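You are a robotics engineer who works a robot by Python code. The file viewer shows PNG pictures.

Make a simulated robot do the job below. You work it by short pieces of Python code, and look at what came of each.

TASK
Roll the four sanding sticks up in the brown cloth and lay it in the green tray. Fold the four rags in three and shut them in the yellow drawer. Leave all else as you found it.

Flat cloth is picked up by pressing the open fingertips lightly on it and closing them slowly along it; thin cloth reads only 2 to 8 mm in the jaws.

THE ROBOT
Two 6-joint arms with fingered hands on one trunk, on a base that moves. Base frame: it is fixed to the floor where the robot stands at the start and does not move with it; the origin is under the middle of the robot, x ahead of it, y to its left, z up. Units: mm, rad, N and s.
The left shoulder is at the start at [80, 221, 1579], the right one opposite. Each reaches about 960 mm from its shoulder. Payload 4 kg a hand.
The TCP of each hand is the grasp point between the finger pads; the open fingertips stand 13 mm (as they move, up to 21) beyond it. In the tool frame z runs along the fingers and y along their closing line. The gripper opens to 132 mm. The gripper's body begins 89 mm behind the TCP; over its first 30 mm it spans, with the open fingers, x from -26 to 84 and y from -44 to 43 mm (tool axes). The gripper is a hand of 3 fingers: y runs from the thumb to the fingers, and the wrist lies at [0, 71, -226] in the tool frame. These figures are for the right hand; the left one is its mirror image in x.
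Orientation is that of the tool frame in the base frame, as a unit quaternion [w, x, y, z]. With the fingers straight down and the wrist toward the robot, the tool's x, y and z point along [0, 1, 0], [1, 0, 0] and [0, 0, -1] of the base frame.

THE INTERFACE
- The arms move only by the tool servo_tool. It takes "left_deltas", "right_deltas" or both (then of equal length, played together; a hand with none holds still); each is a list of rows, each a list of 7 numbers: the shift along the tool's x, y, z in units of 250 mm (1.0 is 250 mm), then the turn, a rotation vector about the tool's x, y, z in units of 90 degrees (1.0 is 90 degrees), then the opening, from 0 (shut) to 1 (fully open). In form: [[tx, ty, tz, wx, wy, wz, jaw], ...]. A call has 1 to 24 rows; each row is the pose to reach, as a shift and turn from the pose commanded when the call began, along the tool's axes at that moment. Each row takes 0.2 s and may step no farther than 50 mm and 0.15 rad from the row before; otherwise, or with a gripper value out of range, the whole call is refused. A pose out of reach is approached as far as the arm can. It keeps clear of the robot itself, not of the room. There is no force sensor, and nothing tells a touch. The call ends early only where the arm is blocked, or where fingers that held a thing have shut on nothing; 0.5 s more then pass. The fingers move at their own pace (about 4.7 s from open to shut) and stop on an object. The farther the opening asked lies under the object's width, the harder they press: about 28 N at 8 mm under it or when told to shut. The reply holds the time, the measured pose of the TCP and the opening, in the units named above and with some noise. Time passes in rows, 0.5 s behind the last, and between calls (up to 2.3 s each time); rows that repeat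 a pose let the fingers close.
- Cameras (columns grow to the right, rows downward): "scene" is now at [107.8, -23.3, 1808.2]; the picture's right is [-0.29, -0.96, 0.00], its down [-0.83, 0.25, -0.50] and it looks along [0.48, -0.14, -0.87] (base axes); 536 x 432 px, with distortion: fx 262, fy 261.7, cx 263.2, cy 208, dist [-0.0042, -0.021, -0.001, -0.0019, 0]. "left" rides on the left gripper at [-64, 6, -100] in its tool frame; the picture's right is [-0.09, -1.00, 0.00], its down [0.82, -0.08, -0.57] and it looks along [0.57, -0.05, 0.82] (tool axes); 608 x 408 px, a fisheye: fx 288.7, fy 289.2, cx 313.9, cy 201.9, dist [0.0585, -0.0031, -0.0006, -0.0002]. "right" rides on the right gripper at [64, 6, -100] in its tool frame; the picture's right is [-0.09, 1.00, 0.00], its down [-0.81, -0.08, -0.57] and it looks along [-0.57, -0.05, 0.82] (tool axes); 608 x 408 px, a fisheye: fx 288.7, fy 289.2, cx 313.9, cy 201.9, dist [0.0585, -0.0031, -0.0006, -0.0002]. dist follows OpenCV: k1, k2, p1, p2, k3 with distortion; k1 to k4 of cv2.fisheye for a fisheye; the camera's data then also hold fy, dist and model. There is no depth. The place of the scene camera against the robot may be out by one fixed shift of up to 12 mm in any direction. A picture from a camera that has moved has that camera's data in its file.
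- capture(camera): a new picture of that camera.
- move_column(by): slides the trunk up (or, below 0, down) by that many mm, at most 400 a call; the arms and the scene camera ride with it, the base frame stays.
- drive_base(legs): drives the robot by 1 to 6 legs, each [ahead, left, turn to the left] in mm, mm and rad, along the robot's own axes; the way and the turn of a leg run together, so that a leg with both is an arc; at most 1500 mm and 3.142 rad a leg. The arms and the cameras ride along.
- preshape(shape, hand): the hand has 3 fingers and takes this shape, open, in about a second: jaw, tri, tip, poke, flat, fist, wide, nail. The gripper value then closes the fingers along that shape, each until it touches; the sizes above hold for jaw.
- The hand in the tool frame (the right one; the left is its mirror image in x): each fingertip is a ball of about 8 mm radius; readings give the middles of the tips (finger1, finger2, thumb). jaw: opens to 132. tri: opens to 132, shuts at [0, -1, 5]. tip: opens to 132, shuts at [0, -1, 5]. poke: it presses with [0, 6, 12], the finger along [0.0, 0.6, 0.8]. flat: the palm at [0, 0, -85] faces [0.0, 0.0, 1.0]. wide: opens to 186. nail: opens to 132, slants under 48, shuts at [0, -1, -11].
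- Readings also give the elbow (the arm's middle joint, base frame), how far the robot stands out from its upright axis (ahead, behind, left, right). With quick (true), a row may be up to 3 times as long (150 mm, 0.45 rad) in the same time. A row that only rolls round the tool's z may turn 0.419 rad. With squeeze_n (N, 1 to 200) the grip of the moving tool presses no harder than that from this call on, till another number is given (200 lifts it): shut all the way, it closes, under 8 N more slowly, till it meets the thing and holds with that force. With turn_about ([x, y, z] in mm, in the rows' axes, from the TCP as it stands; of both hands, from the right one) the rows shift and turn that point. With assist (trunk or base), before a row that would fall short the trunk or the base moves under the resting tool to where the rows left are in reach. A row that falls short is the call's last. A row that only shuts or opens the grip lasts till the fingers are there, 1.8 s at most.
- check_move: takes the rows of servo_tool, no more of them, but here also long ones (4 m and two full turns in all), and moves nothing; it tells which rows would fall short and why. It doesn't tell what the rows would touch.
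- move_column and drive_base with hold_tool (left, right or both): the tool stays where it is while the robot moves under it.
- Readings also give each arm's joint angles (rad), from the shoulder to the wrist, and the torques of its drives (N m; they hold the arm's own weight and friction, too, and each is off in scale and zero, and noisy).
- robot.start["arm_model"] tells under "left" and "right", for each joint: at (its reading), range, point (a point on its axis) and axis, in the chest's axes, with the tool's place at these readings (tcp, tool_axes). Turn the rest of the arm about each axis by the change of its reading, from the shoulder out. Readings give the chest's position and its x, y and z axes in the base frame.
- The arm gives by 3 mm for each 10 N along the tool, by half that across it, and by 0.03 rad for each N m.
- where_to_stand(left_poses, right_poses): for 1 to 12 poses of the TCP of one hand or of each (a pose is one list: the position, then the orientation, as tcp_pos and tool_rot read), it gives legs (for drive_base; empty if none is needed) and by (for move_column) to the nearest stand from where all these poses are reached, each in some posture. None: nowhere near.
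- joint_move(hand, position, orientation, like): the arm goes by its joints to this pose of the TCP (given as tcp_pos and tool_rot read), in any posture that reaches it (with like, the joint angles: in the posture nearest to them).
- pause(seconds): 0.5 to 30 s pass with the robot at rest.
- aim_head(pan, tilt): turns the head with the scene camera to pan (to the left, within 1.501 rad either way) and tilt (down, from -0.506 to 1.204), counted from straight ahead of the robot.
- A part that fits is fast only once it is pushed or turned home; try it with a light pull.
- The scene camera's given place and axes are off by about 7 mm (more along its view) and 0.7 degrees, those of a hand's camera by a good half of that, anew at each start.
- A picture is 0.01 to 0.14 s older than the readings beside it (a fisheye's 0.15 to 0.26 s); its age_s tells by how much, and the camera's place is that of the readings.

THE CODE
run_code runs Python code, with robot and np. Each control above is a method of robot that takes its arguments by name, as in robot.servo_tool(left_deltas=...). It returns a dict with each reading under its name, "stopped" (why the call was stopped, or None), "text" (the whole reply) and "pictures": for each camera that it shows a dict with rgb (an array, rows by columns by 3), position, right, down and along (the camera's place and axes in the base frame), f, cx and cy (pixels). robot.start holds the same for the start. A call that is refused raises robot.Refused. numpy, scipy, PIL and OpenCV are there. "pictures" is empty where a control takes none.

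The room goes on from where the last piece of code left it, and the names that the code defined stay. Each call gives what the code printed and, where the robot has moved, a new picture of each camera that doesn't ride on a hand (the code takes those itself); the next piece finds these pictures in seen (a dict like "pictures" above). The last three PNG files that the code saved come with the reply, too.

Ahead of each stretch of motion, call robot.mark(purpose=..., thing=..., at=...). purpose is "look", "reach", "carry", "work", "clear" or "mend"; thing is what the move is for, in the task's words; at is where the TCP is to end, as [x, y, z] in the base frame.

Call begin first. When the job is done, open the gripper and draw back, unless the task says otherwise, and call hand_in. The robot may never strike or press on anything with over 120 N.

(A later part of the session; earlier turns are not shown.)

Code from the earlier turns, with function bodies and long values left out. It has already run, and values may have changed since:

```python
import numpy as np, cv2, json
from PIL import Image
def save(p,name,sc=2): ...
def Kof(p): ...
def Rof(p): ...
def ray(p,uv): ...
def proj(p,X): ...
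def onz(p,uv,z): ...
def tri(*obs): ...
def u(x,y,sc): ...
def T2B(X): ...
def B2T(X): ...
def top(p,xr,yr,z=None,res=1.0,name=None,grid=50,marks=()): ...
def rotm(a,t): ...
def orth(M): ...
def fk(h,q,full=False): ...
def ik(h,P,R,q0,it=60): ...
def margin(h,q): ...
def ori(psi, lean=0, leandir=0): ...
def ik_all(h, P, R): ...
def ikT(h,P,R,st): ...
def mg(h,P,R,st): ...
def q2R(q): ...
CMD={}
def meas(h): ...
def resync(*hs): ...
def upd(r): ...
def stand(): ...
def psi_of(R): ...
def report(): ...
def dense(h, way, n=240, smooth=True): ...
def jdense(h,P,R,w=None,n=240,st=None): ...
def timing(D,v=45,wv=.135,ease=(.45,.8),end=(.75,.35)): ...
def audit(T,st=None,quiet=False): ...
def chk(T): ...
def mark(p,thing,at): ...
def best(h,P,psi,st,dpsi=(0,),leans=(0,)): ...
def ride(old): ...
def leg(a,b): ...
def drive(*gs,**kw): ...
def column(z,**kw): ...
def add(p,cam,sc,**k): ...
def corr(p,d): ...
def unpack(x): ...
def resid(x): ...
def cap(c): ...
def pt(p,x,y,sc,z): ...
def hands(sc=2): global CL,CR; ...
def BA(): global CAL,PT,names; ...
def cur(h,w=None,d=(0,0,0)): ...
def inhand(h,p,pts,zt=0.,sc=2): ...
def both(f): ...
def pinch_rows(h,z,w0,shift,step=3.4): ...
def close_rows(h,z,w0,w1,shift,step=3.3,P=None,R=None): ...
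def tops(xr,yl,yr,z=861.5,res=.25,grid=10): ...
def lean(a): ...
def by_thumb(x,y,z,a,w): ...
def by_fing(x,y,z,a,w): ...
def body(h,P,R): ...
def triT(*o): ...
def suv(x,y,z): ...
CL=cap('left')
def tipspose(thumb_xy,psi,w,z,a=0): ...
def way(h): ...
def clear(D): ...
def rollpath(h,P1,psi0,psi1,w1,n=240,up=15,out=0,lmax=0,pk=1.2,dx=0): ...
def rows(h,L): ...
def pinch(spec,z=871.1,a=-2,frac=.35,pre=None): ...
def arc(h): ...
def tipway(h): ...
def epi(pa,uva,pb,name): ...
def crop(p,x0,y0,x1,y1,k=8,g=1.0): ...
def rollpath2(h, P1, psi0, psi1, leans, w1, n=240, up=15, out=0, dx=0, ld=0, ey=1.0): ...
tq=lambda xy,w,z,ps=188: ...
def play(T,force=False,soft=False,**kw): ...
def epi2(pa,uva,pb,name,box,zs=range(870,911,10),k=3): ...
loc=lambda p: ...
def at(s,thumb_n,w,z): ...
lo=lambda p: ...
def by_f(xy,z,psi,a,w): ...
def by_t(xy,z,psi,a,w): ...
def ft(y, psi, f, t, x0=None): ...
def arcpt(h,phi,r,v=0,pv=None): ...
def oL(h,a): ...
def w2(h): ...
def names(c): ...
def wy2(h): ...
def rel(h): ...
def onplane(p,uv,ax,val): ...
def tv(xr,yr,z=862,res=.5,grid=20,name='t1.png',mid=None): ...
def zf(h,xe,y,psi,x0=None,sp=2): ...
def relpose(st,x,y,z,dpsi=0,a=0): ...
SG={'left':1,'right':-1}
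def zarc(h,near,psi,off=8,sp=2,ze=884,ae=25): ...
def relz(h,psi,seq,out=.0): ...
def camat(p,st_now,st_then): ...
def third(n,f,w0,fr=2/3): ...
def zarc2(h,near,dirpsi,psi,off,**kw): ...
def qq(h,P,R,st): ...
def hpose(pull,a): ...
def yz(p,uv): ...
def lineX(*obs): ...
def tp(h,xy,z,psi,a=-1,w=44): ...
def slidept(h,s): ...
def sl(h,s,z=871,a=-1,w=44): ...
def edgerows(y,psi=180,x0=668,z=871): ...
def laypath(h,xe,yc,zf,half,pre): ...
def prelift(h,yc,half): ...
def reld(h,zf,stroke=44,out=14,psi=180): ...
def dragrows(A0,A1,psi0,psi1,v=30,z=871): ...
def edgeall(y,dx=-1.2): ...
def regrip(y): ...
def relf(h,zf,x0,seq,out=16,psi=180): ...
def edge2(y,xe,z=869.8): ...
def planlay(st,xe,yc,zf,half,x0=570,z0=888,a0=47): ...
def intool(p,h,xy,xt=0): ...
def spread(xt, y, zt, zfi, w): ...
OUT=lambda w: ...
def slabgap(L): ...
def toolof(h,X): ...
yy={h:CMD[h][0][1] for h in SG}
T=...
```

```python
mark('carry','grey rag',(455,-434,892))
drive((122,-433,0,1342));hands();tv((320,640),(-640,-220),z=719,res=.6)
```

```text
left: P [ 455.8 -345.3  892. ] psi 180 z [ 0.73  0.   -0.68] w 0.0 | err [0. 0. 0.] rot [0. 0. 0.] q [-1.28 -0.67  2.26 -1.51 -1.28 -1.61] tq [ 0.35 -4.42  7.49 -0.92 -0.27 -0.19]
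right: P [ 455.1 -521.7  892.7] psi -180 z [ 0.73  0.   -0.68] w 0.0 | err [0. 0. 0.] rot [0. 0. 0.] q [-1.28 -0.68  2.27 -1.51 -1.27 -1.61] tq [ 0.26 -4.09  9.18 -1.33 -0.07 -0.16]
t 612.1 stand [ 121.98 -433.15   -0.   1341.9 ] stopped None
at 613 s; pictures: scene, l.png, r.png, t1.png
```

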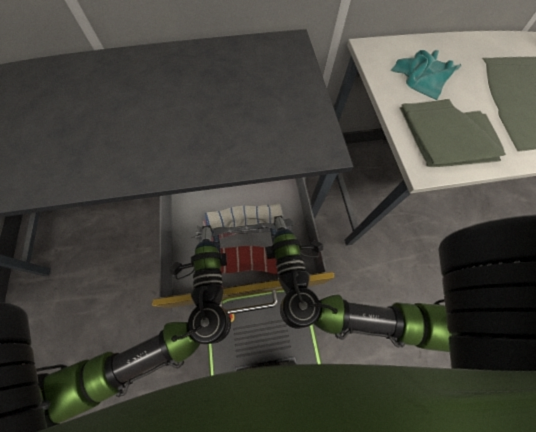

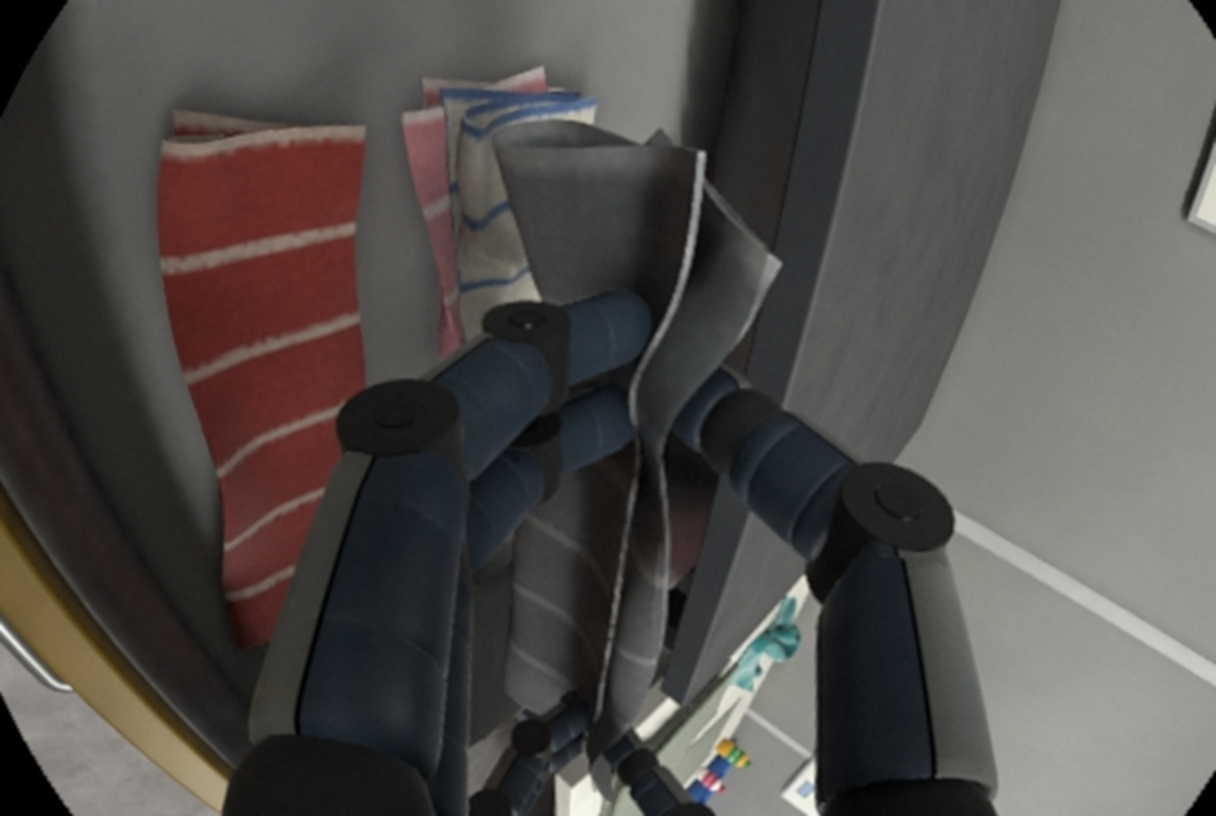

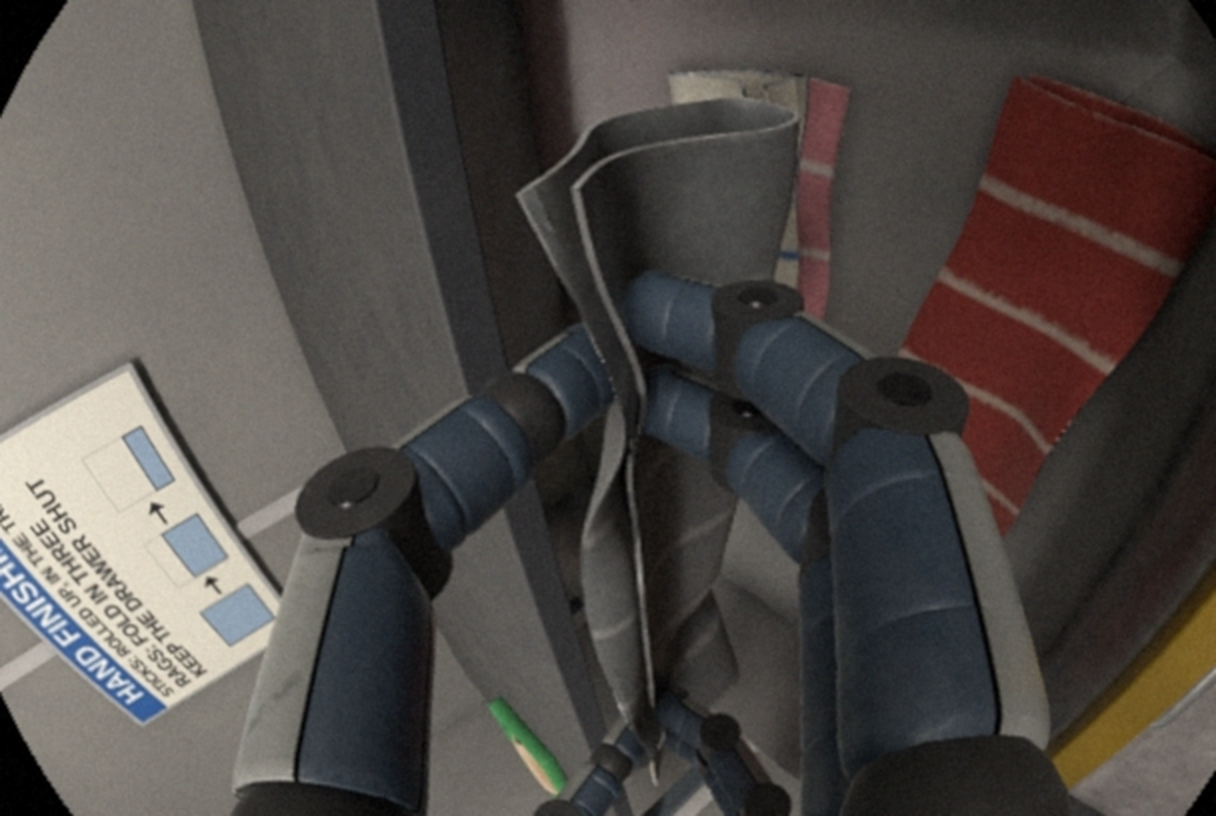

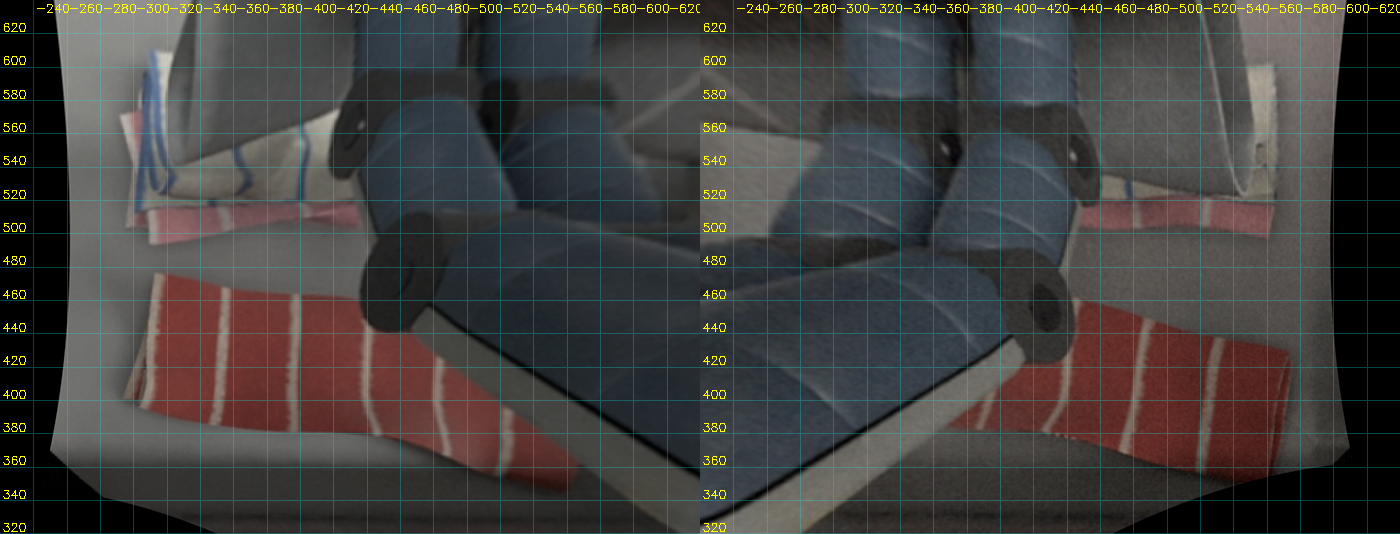

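```python
yy={h:CMD[h][0][1] for h in SG}
W=((468,850,47),(486,803,44),(490,778,40),(476,761,35),(461,751,29),(451,745,25))
T=timing({h:dense(h,[((x-SG[h]*1.5,yy[h],z),ori(180,a,0),0) for x,z,a in W]) for h in SG},v=lambda s:np.interp(s,[0,.4,.6,1],[32,28,14,12]),wv=.1)
print(len(T['left']),audit(T))
INN=lambda w:np.array([[0,20+w/2,0],[0,63+.25*w,-48],[0,50+.15*w,-72],[0,46,-90],[0,50,-138],[0,116,-226]])
def wallgap(L,xw=332):
    g=[]
    for P,R,w in L:
        o=INN(w);o=np.array([np.interp(np.linspace(0,5,51),np.arange(6),c) for c in o.T]).T;X=P+o@R.T
        d=np.hypot(np.maximum(np.maximum(X[:,0]-xw,xw-21-X[:,0]),0),np.maximum(X[:,2]-824,0));g.append(d.min())
    return np.round(g)
print(wallgap(T['left']))
mark('carry','grey rag',(451,-433,745))
assert wallgap(T['left']).min()>10
play(T,soft=True,squeeze_n=25);report();hands()
```

```text
left 11 rows; margin 0.35 at 0 [-1.24 -0.66  2.22 -1.52 -1.24 -1.58] max joint step 0.10 elbow min 1.95
right 11 rows; margin 0.34 at 0 [-1.22 -0.67  2.23 -1.52 -1.22 -1.58] max joint step 0.10 elbow min 1.95
11 True
[64. 58. 58. 49. 39. 32. 29. 27. 27. 25. 24.]
left: P [ 449.6 -344.9  745. ] psi -180 z [ 0.43  0.   -0.9 ] w 0.0 | err [0.1 0.4 0. ] rot [ 1. -4.  2.] q [-0.99 -0.58  2.   -1.15 -0.99 -1.68] tq [ 1.16 -2.13  6.68 -0.52 -0.21 -0.21]
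right: P [ 452.7 -520.8  745.2] psi -180 z [ 0.42 -0.   -0.91] w 0.0 | err [0.2 1.  0.2] rot [-2.  3.  1.] q [-0.97 -0.58  2.   -1.14 -0.96 -1.7 ] tq [ 1.44 -1.79  9.23 -0.93 -0.09 -0.28]
t 616.2 stand [ 122.29 -432.1    -0.   1341.9 ] stopped None
at 617 s; pictures: scene, l.png, r.png
```

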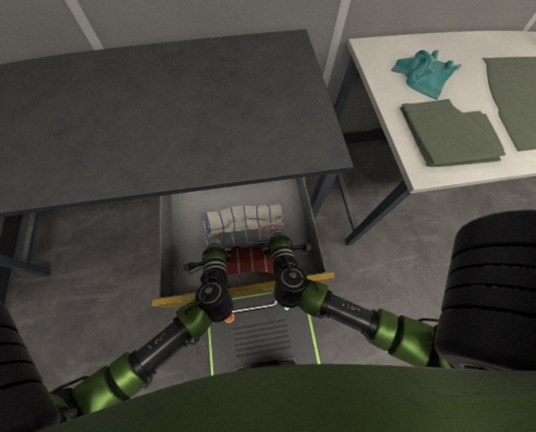

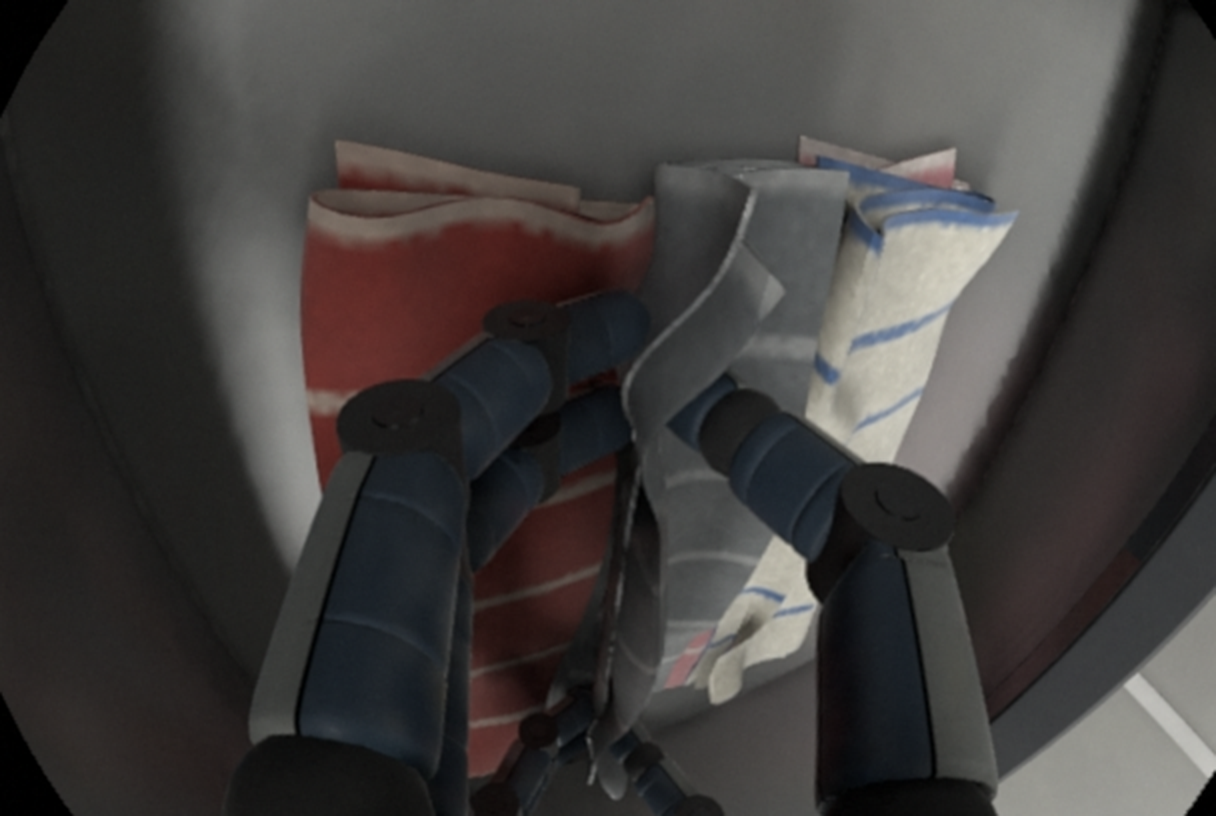

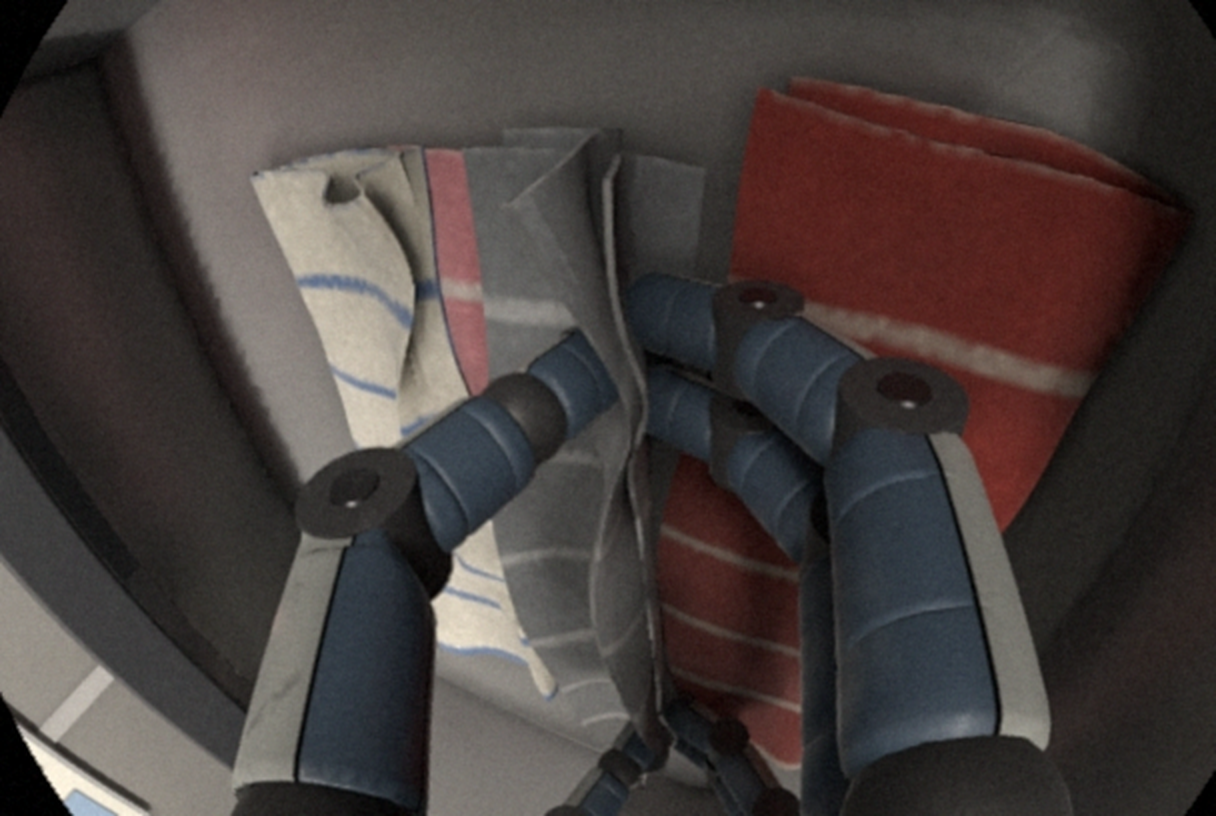

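```python
SQ=((6,23.5,25,0,0),(14,22.5,24,0,0),(21,22,23,0,0),(23,22,19,8,.03),(24.5,21.5,14,13,.1),(29,20.5,8,17,.25),(35,19.5,1,18,.45),(42,19,-6,18,.65),(49,19,-13,18,.85),(56,20.5,-19,18,1),(59,31,-21,18,1),(57,52,-18,20,1),(48,80,-11,24,1))
T={h:relf(h,719.5,461-SG[h]*1,SQ,out=12) for h in SG}
print(audit(T),wallgap(T['left']),wallgap(T['right']))
assert min(wallgap(T['left']).min(),wallgap(T['right']).min())>=5
mark('clear','grey rag',T['left'][-1][0]*.5+T['right'][-1][0]*.5)
play(T,soft=True);report();hands();tv((320,640),(-640,-220),z=724,res=.6)
```

```text
left 13 rows; margin 0.27 at 12 [-0.63 -0.46  2.3  -0.29 -1.42 -2.53] max joint step 0.17 elbow min 1.99
right 13 rows; margin 0.27 at 12 [-0.61 -0.46  2.3  -0.28 -1.41 -2.55] max joint step 0.18 elbow min 2.00
True [19. 14. 10. 12. 12.  8.  7.  7.  8.  9. 10. 13. 21.] [21. 16. 12. 14. 14. 10.  9.  9. 10. 11. 12. 15. 23.]
left: P [ 392.8 -332.9  807.1] psi -180 z [-0.19 -0.   -0.98] w 22.6 | err [ 0.2  0.4 -0.2] rot [-2.  3.  0.] q [-0.63 -0.47  2.3  -0.29 -1.42 -2.52] tq [ 0.23 -0.23  7.63 -0.15  0.36 -0.01]
right: P [ 394.8 -532.6  807.4] psi -180 z [-0.19 -0.   -0.98] w 24.2 | err [0.1 1.1 0.1] rot [-1.  2.  0.] q [-0.63 -0.47  2.3  -0.29 -1.42 -2.53] tq [ 0.48  0.7   9.91 -0.11  0.39 -0.03]
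t 620.6 stand [ 122.51 -432.04   -0.   1341.9 ] stopped None
at 621 s; pictures: scene, l.png, r.png, t1.png
```

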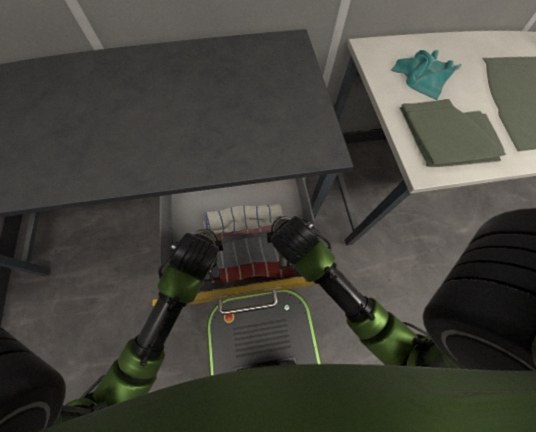

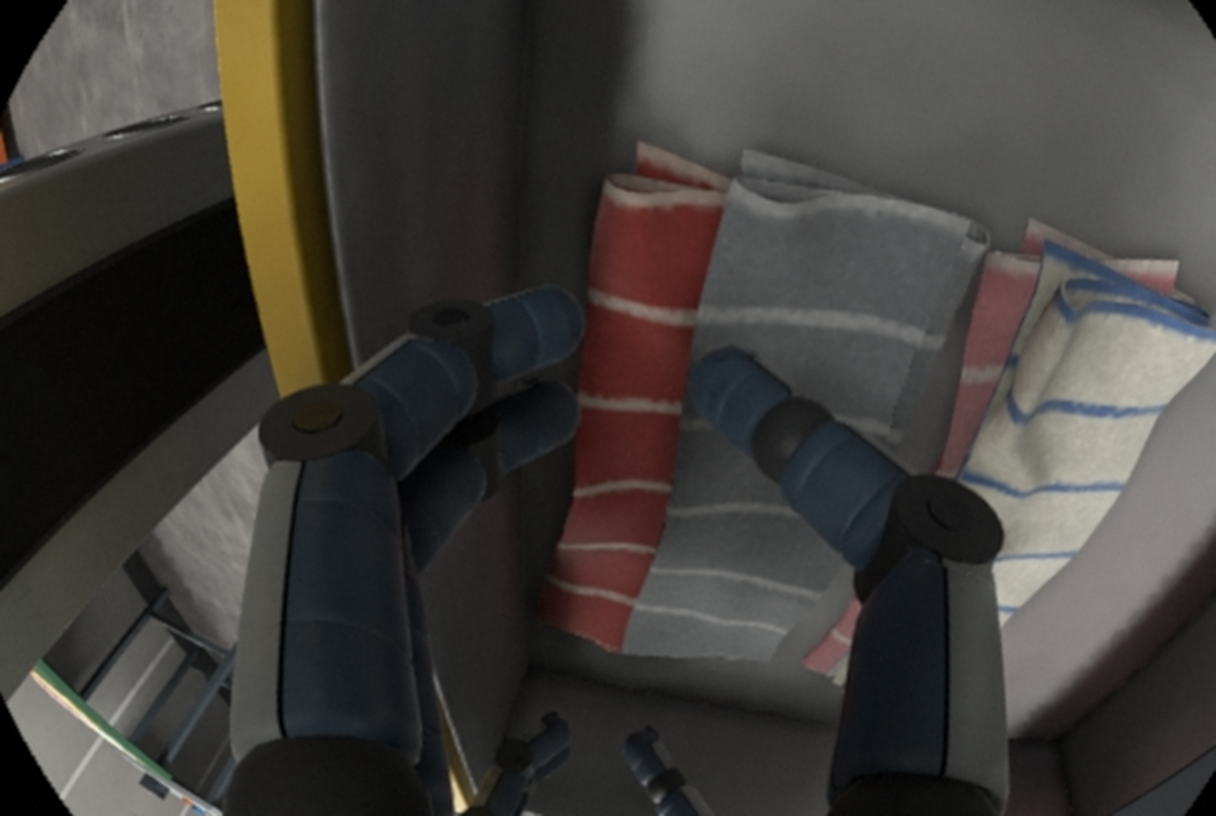

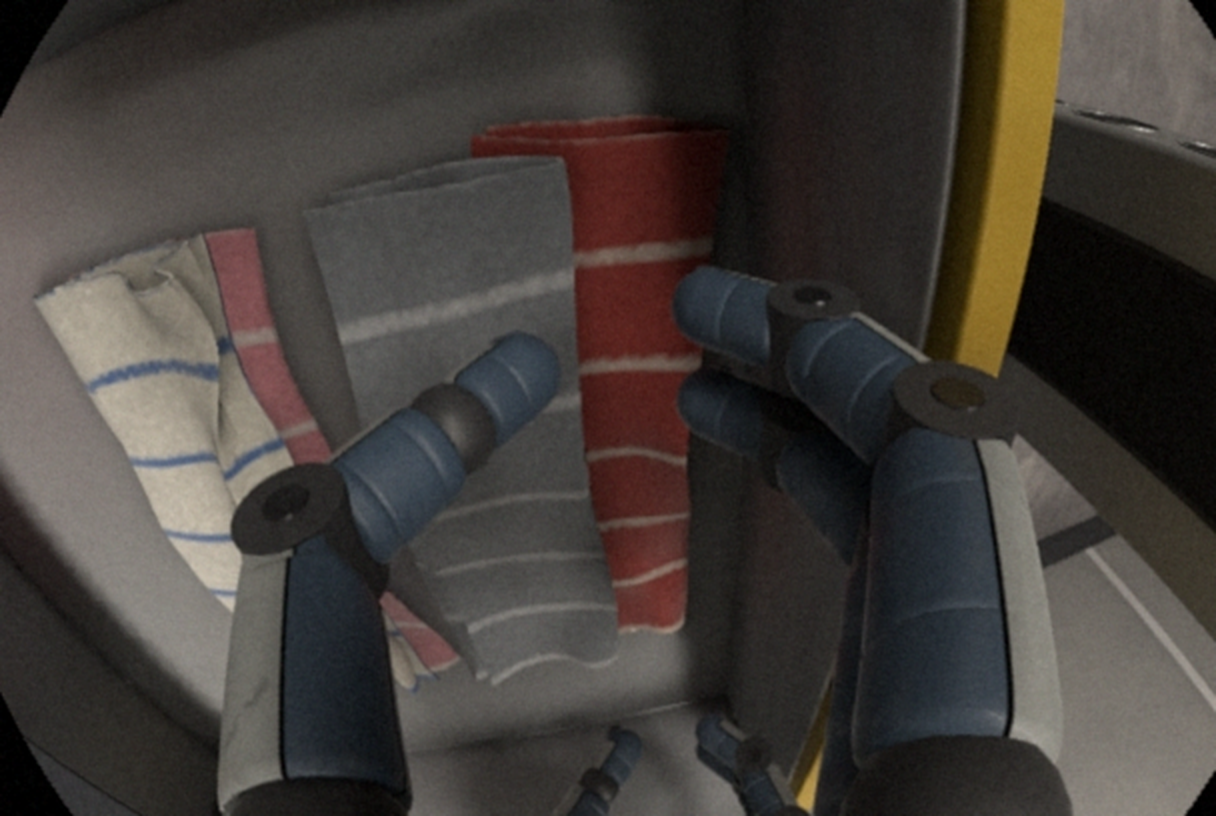

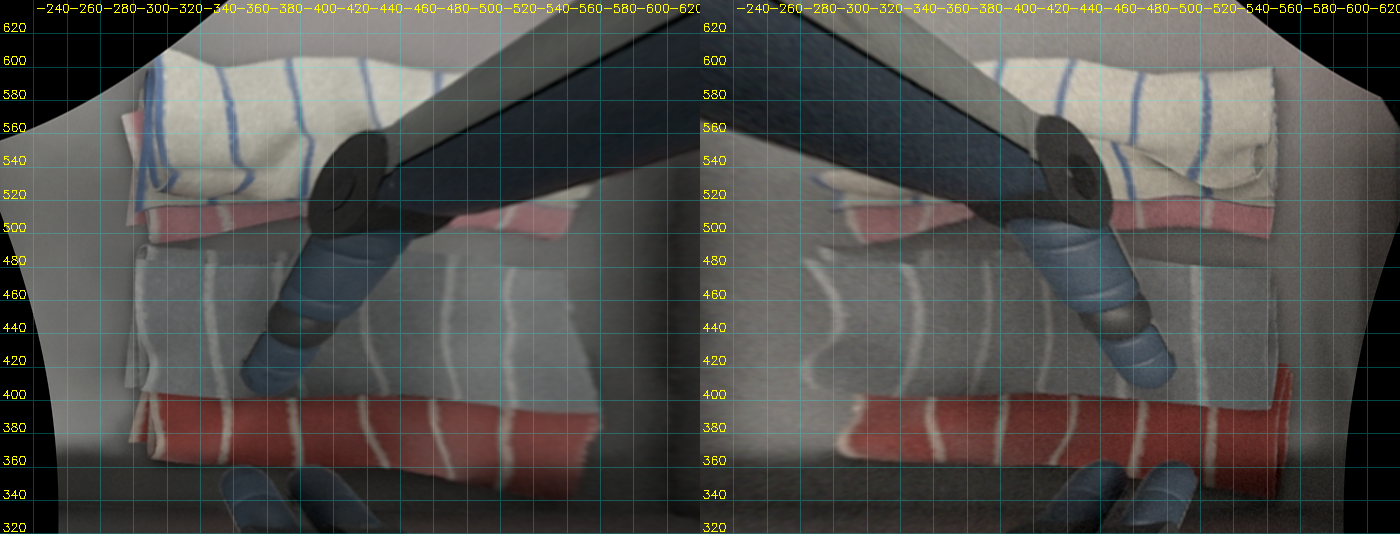

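```python
Image.fromarray(crop(CL,570,120,1216,400,5,.7)).save('c1.png');Image.fromarray(crop(CR,20,90,760,400,4,.7)).save('c2.png')
Image.fromarray(np.vstack([crop(CR,360,560,720,720,8,.7),crop(CL,520,560,880,720,8,.7)])).save('c3.png')
```

```text
at 621 s; pictures: c1.png, c2.png, c3.png
```

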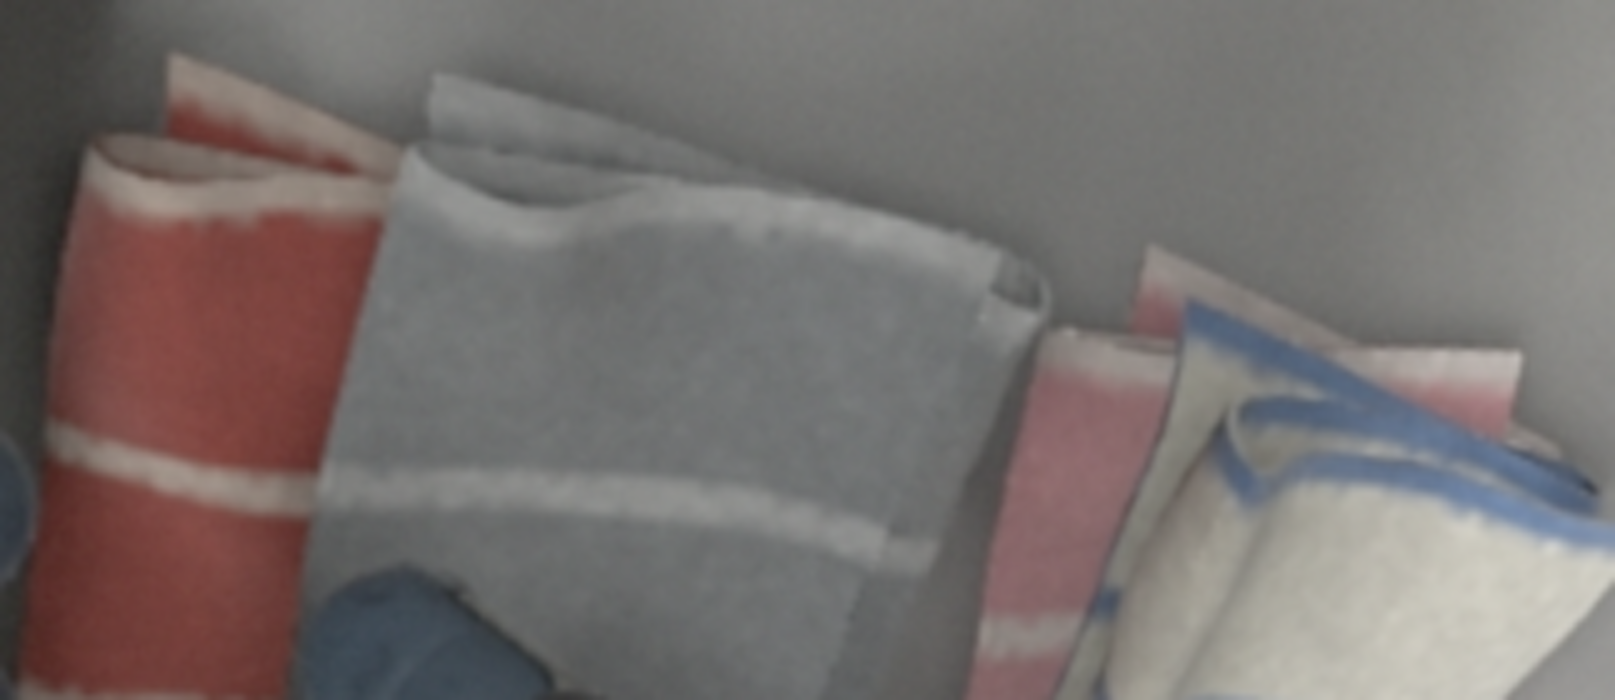

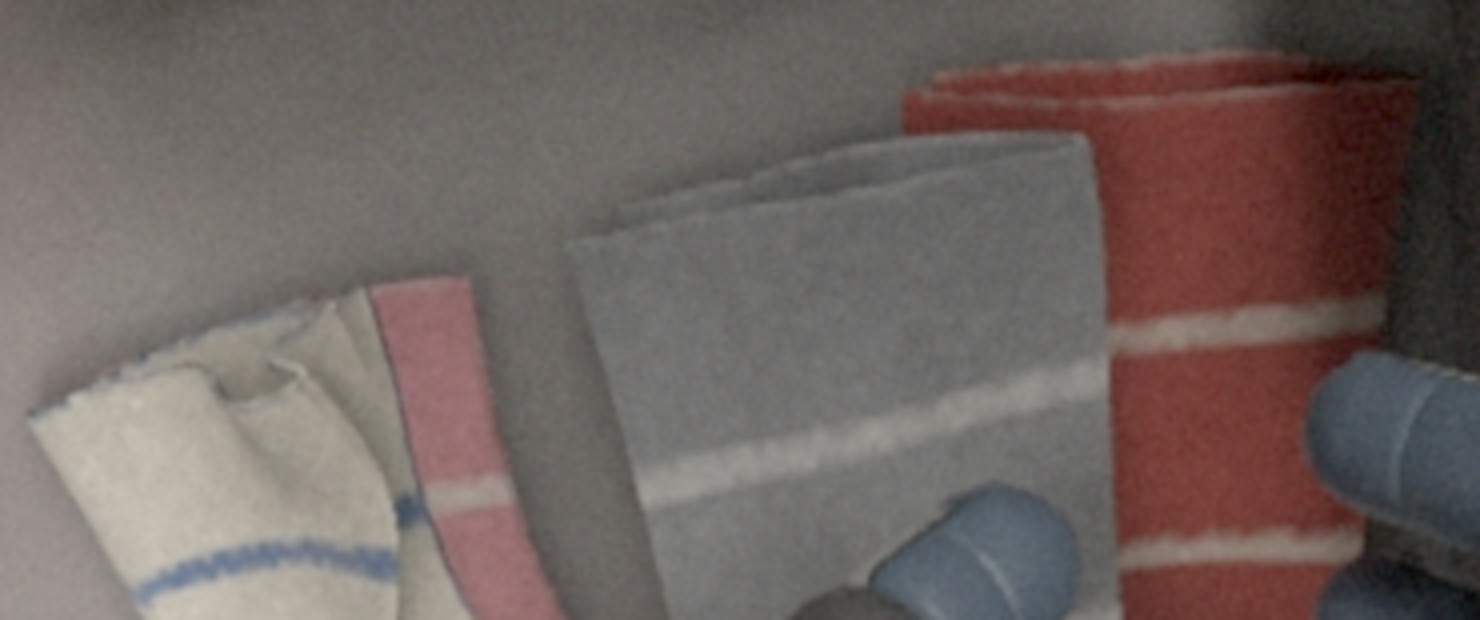

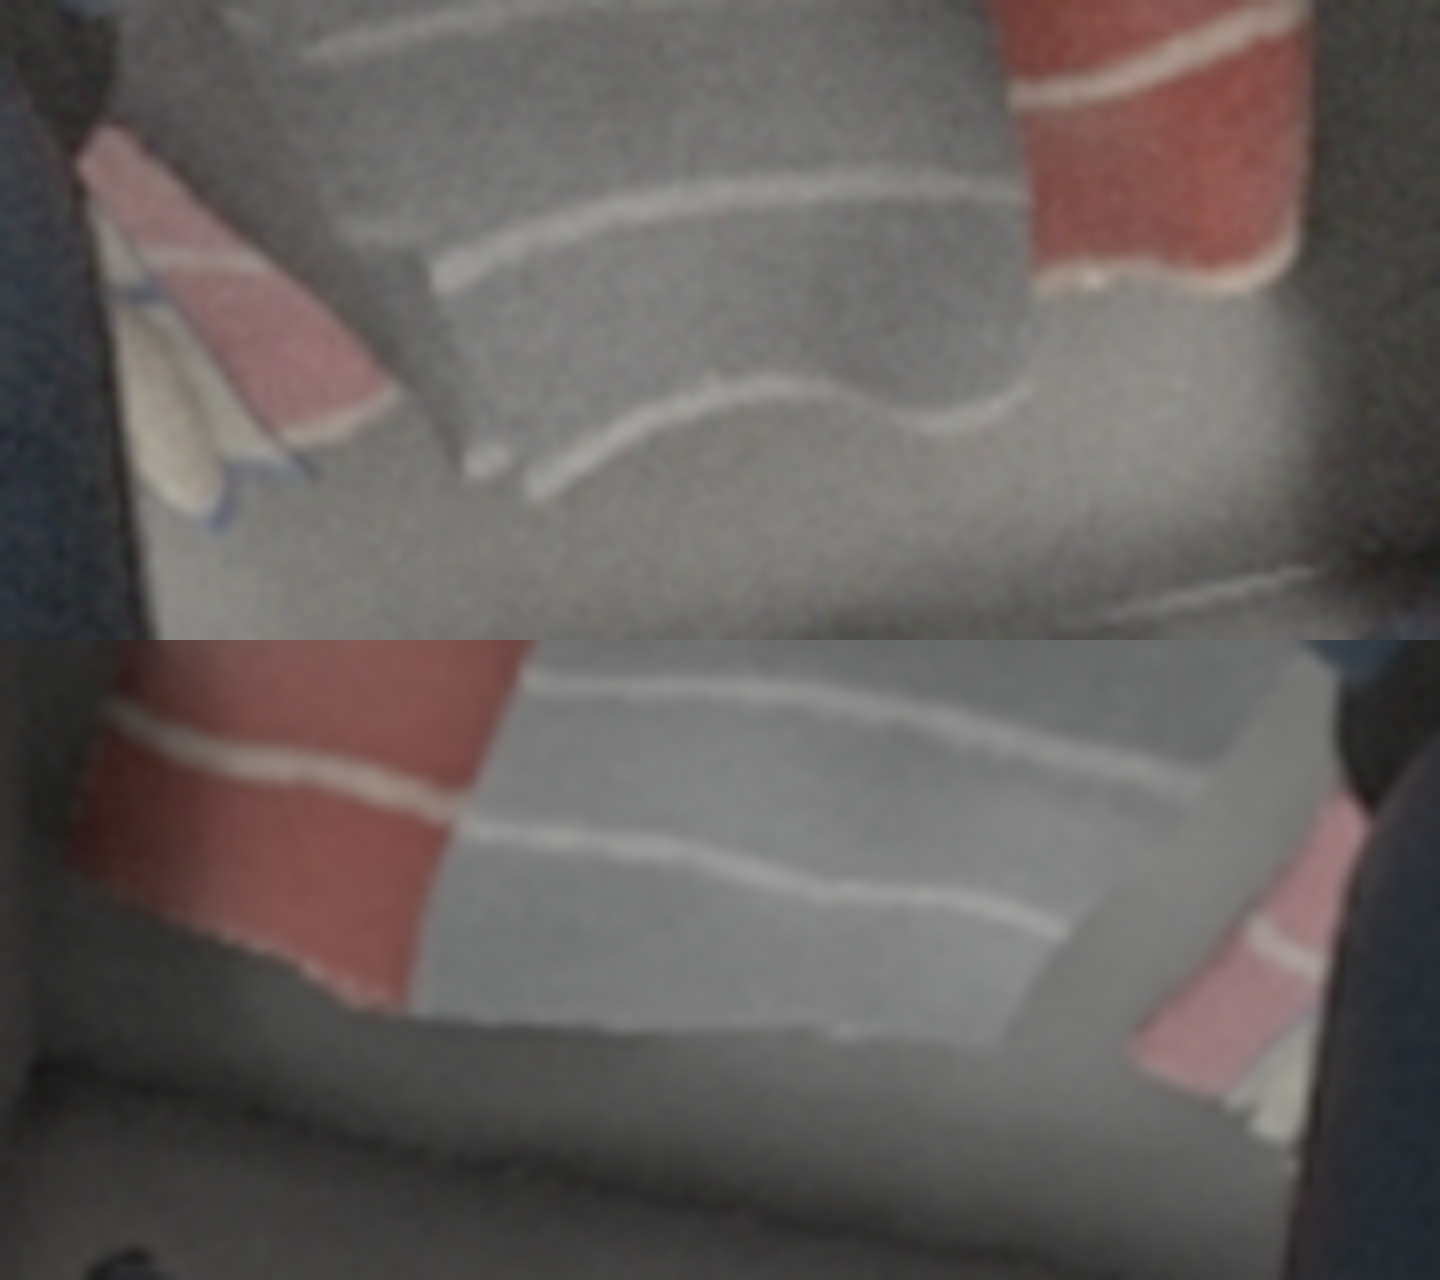

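```python
def spr(F,Th,zf_,zt):
    # finger centre F, thumb Th (xy), heights of the ball centres
    d=np.array(Th,float)-F;L=np.linalg.norm(d);psi=180+np.degrees(np.arctan2(d[1],d[0]))
    a=-np.degrees(np.arcsin((zf_-zt+.7)/L));return by_t(Th,zt,psi,a,L-17)
dR=np.array([np.cos(np.radians(24)),-np.sin(np.radians(24))]);FR=np.array([528,-494.]);TR=FR+54*dR
FL=np.array([531,-324.]);TL=np.array([579,-324.])
D={'left':dense('left',[by_t((490,-328),792,180,-4,28),spr(FL-[12,0],TL-[12,0],768,768),spr(FL,TL,745,745)]),
   'right':dense('right',[by_t((485,-527),792,170,-4,31),spr(FR-[13,0],TR-[13,0],768,768),spr(FR-[2,0],TR-[2,0],745,745)])}
T=timing(D,v=34)
for z in(734,728,726.3):
    T['left'].append(spr(FL,TL,z+.7,z));T['right'].append(spr(FR,TR,z-.3,z))
for s in(4,8,12,16,20):
    T['left'].append(spr(FL-[s*.9,0],TL,727,726.3));T['right'].append(spr(FR-dR*s*.1,TR+dR*s,726,726.3))
for z in(727,734,750):
    T['left'].append(spr(FL-[18,0],TL,z+.7,z));T['right'].append(spr(FR-dR*2,TR+dR*20,z,z))
print(len(T['left']),audit(T),slabgap(T['left']),slabgap(T['right']),wallgap(T['left']))
print([round(w) for P,R,w in T['left']],[round(w) for P,R,w in T['right']])
P,R,w=T['right'][-3];print(P,(P+R@np.array([28,-46,-100])),(P+R@np.array([-28,-46,-100])),(P+R@np.array([84,6,-100])))
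```

```text
left 19 rows; margin 0.28 at 6 [-0.38 -0.2   1.93 -0.27 -1.1  -2.72] max joint step 0.08 elbow min 1.84
right 19 rows; margin 0.29 at 0 [-0.6  -0.44  2.28 -0.31 -1.41 -2.52] max joint step 0.10 elbow min 1.75
19 True [153. 131. 104.  77.  50.  26.  22.  22.  23.  23.  23.  25.  27.  29.  31.  33.  33.  32.  26.] [152. 131. 106.  80.  54.  32.  29.  30.  32.  32.  32.  31.  29.  28.  26.  24.  24.  23.  16.] [ 31.  48.  66.  88. 113. 137. 150. 153. 154. 154. 154. 151. 148. 145. 143. 140. 140. 140. 140.]
[25, 26, 27, 29, 30, 31, 31, 31, 31, 31, 31, 35, 38, 42, 45, 49, 49, 49, 49] [25, 28, 30, 33, 34, 36, 37, 37, 37, 37, 37, 41, 46, 50, 55, 59, 59, 59, 59]
[ 560.92 -508.66  731.35] [ 592.4  -553.32  830.92] [ 615.17 -502.16  830.92] [ 522.12 -583.33  831.4 ]
at 621 s; pictures: none, as the robot has not moved
```

```python
mark('work','white rag',T['left'][-4][0]*.5+T['right'][-4][0]*.5)
play(T,soft=True);report();hands();tv((460,660),(-620,-260),z=724,res=.5)
```

```text
left: P [ 546.3 -323.3  754.2] psi 180 z [-0.02  0.   -1.  ] w 48.1 | err [ 0.2  0.7 -0.5] rot [ 0. -3. -1.] q [-0.38 -0.22  1.94 -0.27 -1.09 -2.71] tq [ 0.52  4.78  7.84  0.    0.41 -0.04]
right: P [ 561.5 -507.5  753.8] psi 156 z [-0.01  0.   -1.  ] w 58.8 | err [ 0.6  1.2 -0.5] rot [1. 1. 3.] q [-0.53 -0.1   1.83 -0.56 -1.32 -2.17] tq [ 0.36  8.25  9.29 -0.49  0.29  0.01]
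t 625.5 stand [ 123.55 -431.94   -0.   1341.9 ] stopped None
at 626 s; pictures: scene, l.png, r.png, t1.png
```

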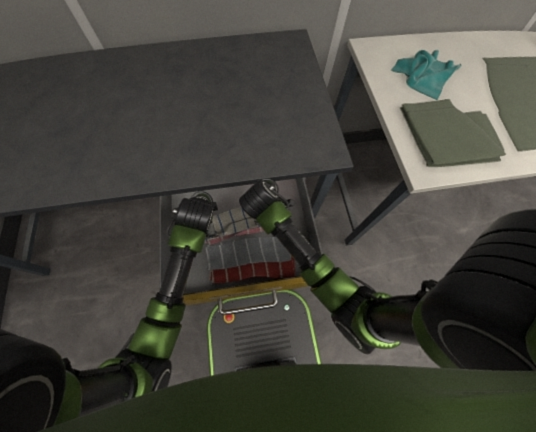

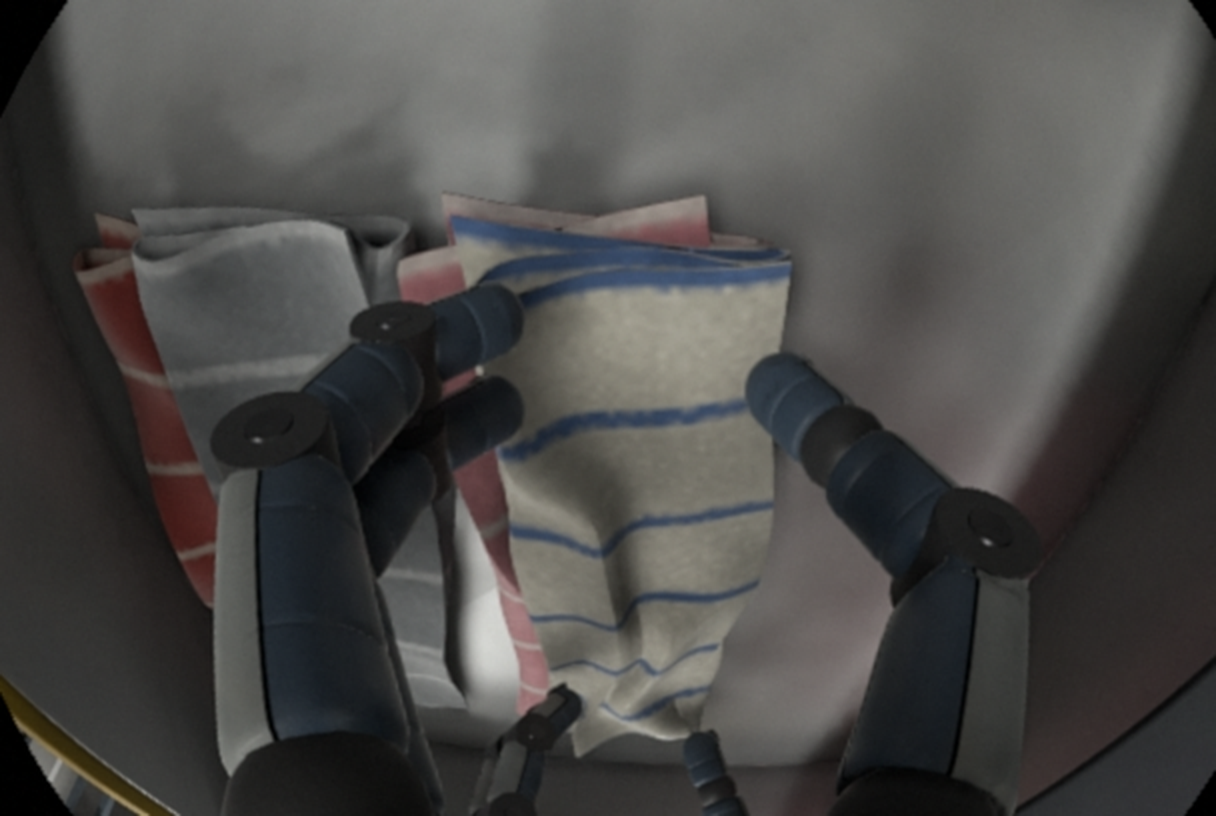

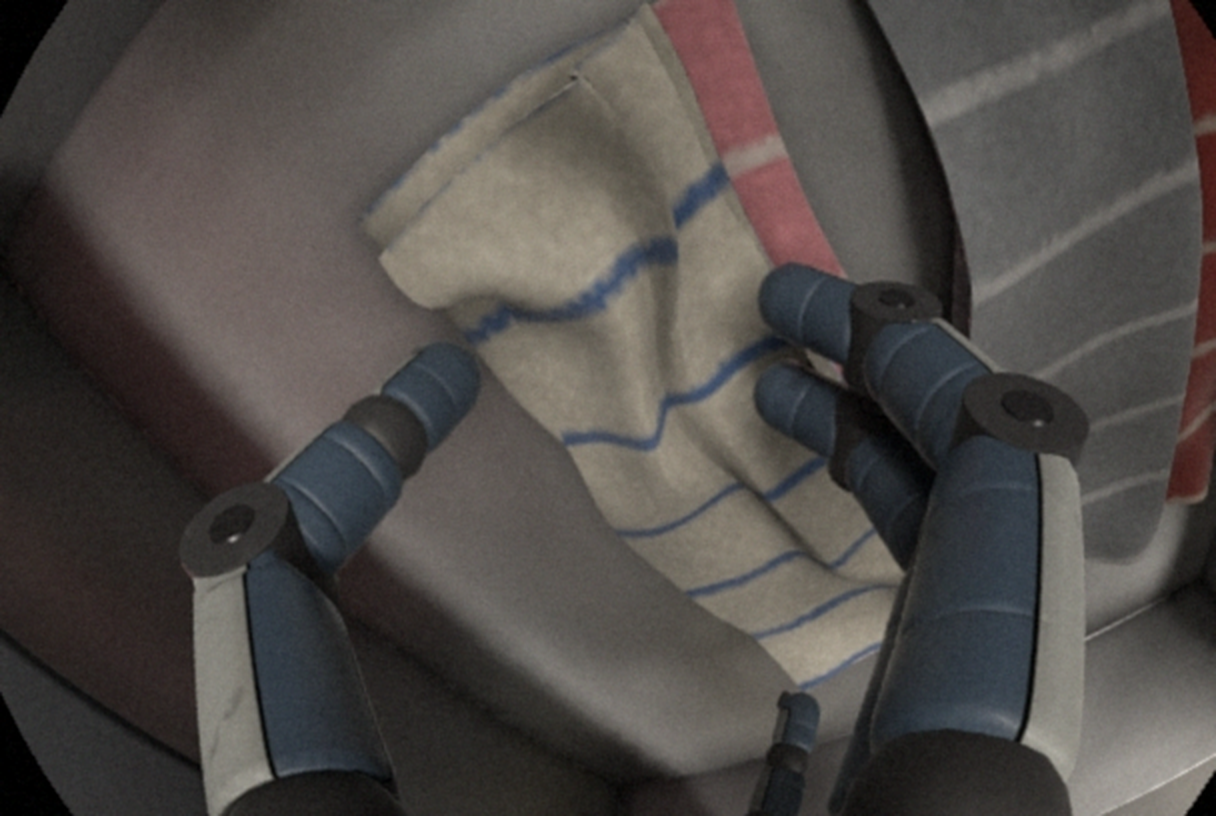

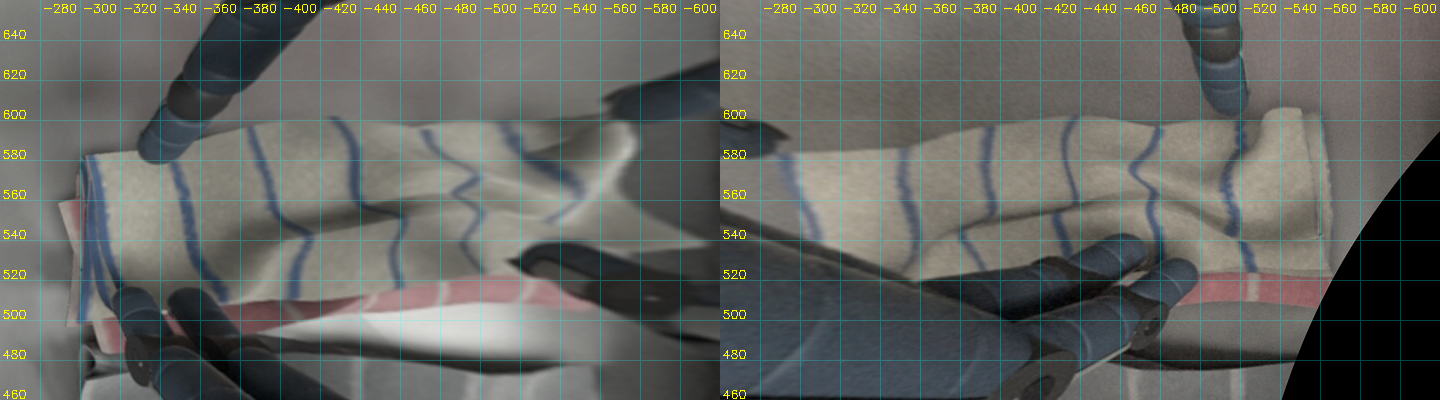

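```python
for n,a,b in(('end crest',(577,757),(576,77)),('far corner',(690,742),(381,257)),('s5 crest',(605,708),(676,250)),('s5 hump',(630,718),(570,315)),('s4 crest',(655,673),(655,445)),('s4 b',(615,672),(700,397)),('s3 crest',(618,628),(765,497)),('s2 crest',(600,552),(832,565))):
    print(n,*triT((CL,u(*a,2)),(CR,u(*b,2))))
Image.fromarray(crop(CL,480,500,800,780,8,.7)).save('c1.png');Image.fromarray(crop(CR,340,0,900,560,4,.7)).save('c2.png')
```

```text
end crest [ 539.52 -559.92  743.92] [1.1 1.1]
far corner [ 596.99 -550.96  736.43] [0.8 0.8]
s5 crest [ 545.89 -517.63  733.48] [4.3 4.3]
s5 hump [ 565.   -518.03  739.16] [3. 3.]
s4 crest [ 569.15 -474.66  737.  ] [0.6 0.6]
s4 b [ 552.97 -480.61  734.23] [0.7 0.7]
s3 crest [ 551.05 -441.55  736.87] [0.3 0.3]
s2 crest [ 542.22 -398.61  736.6 ] [0.4 0.4]
at 626 s; pictures: c1.png, c2.png
```

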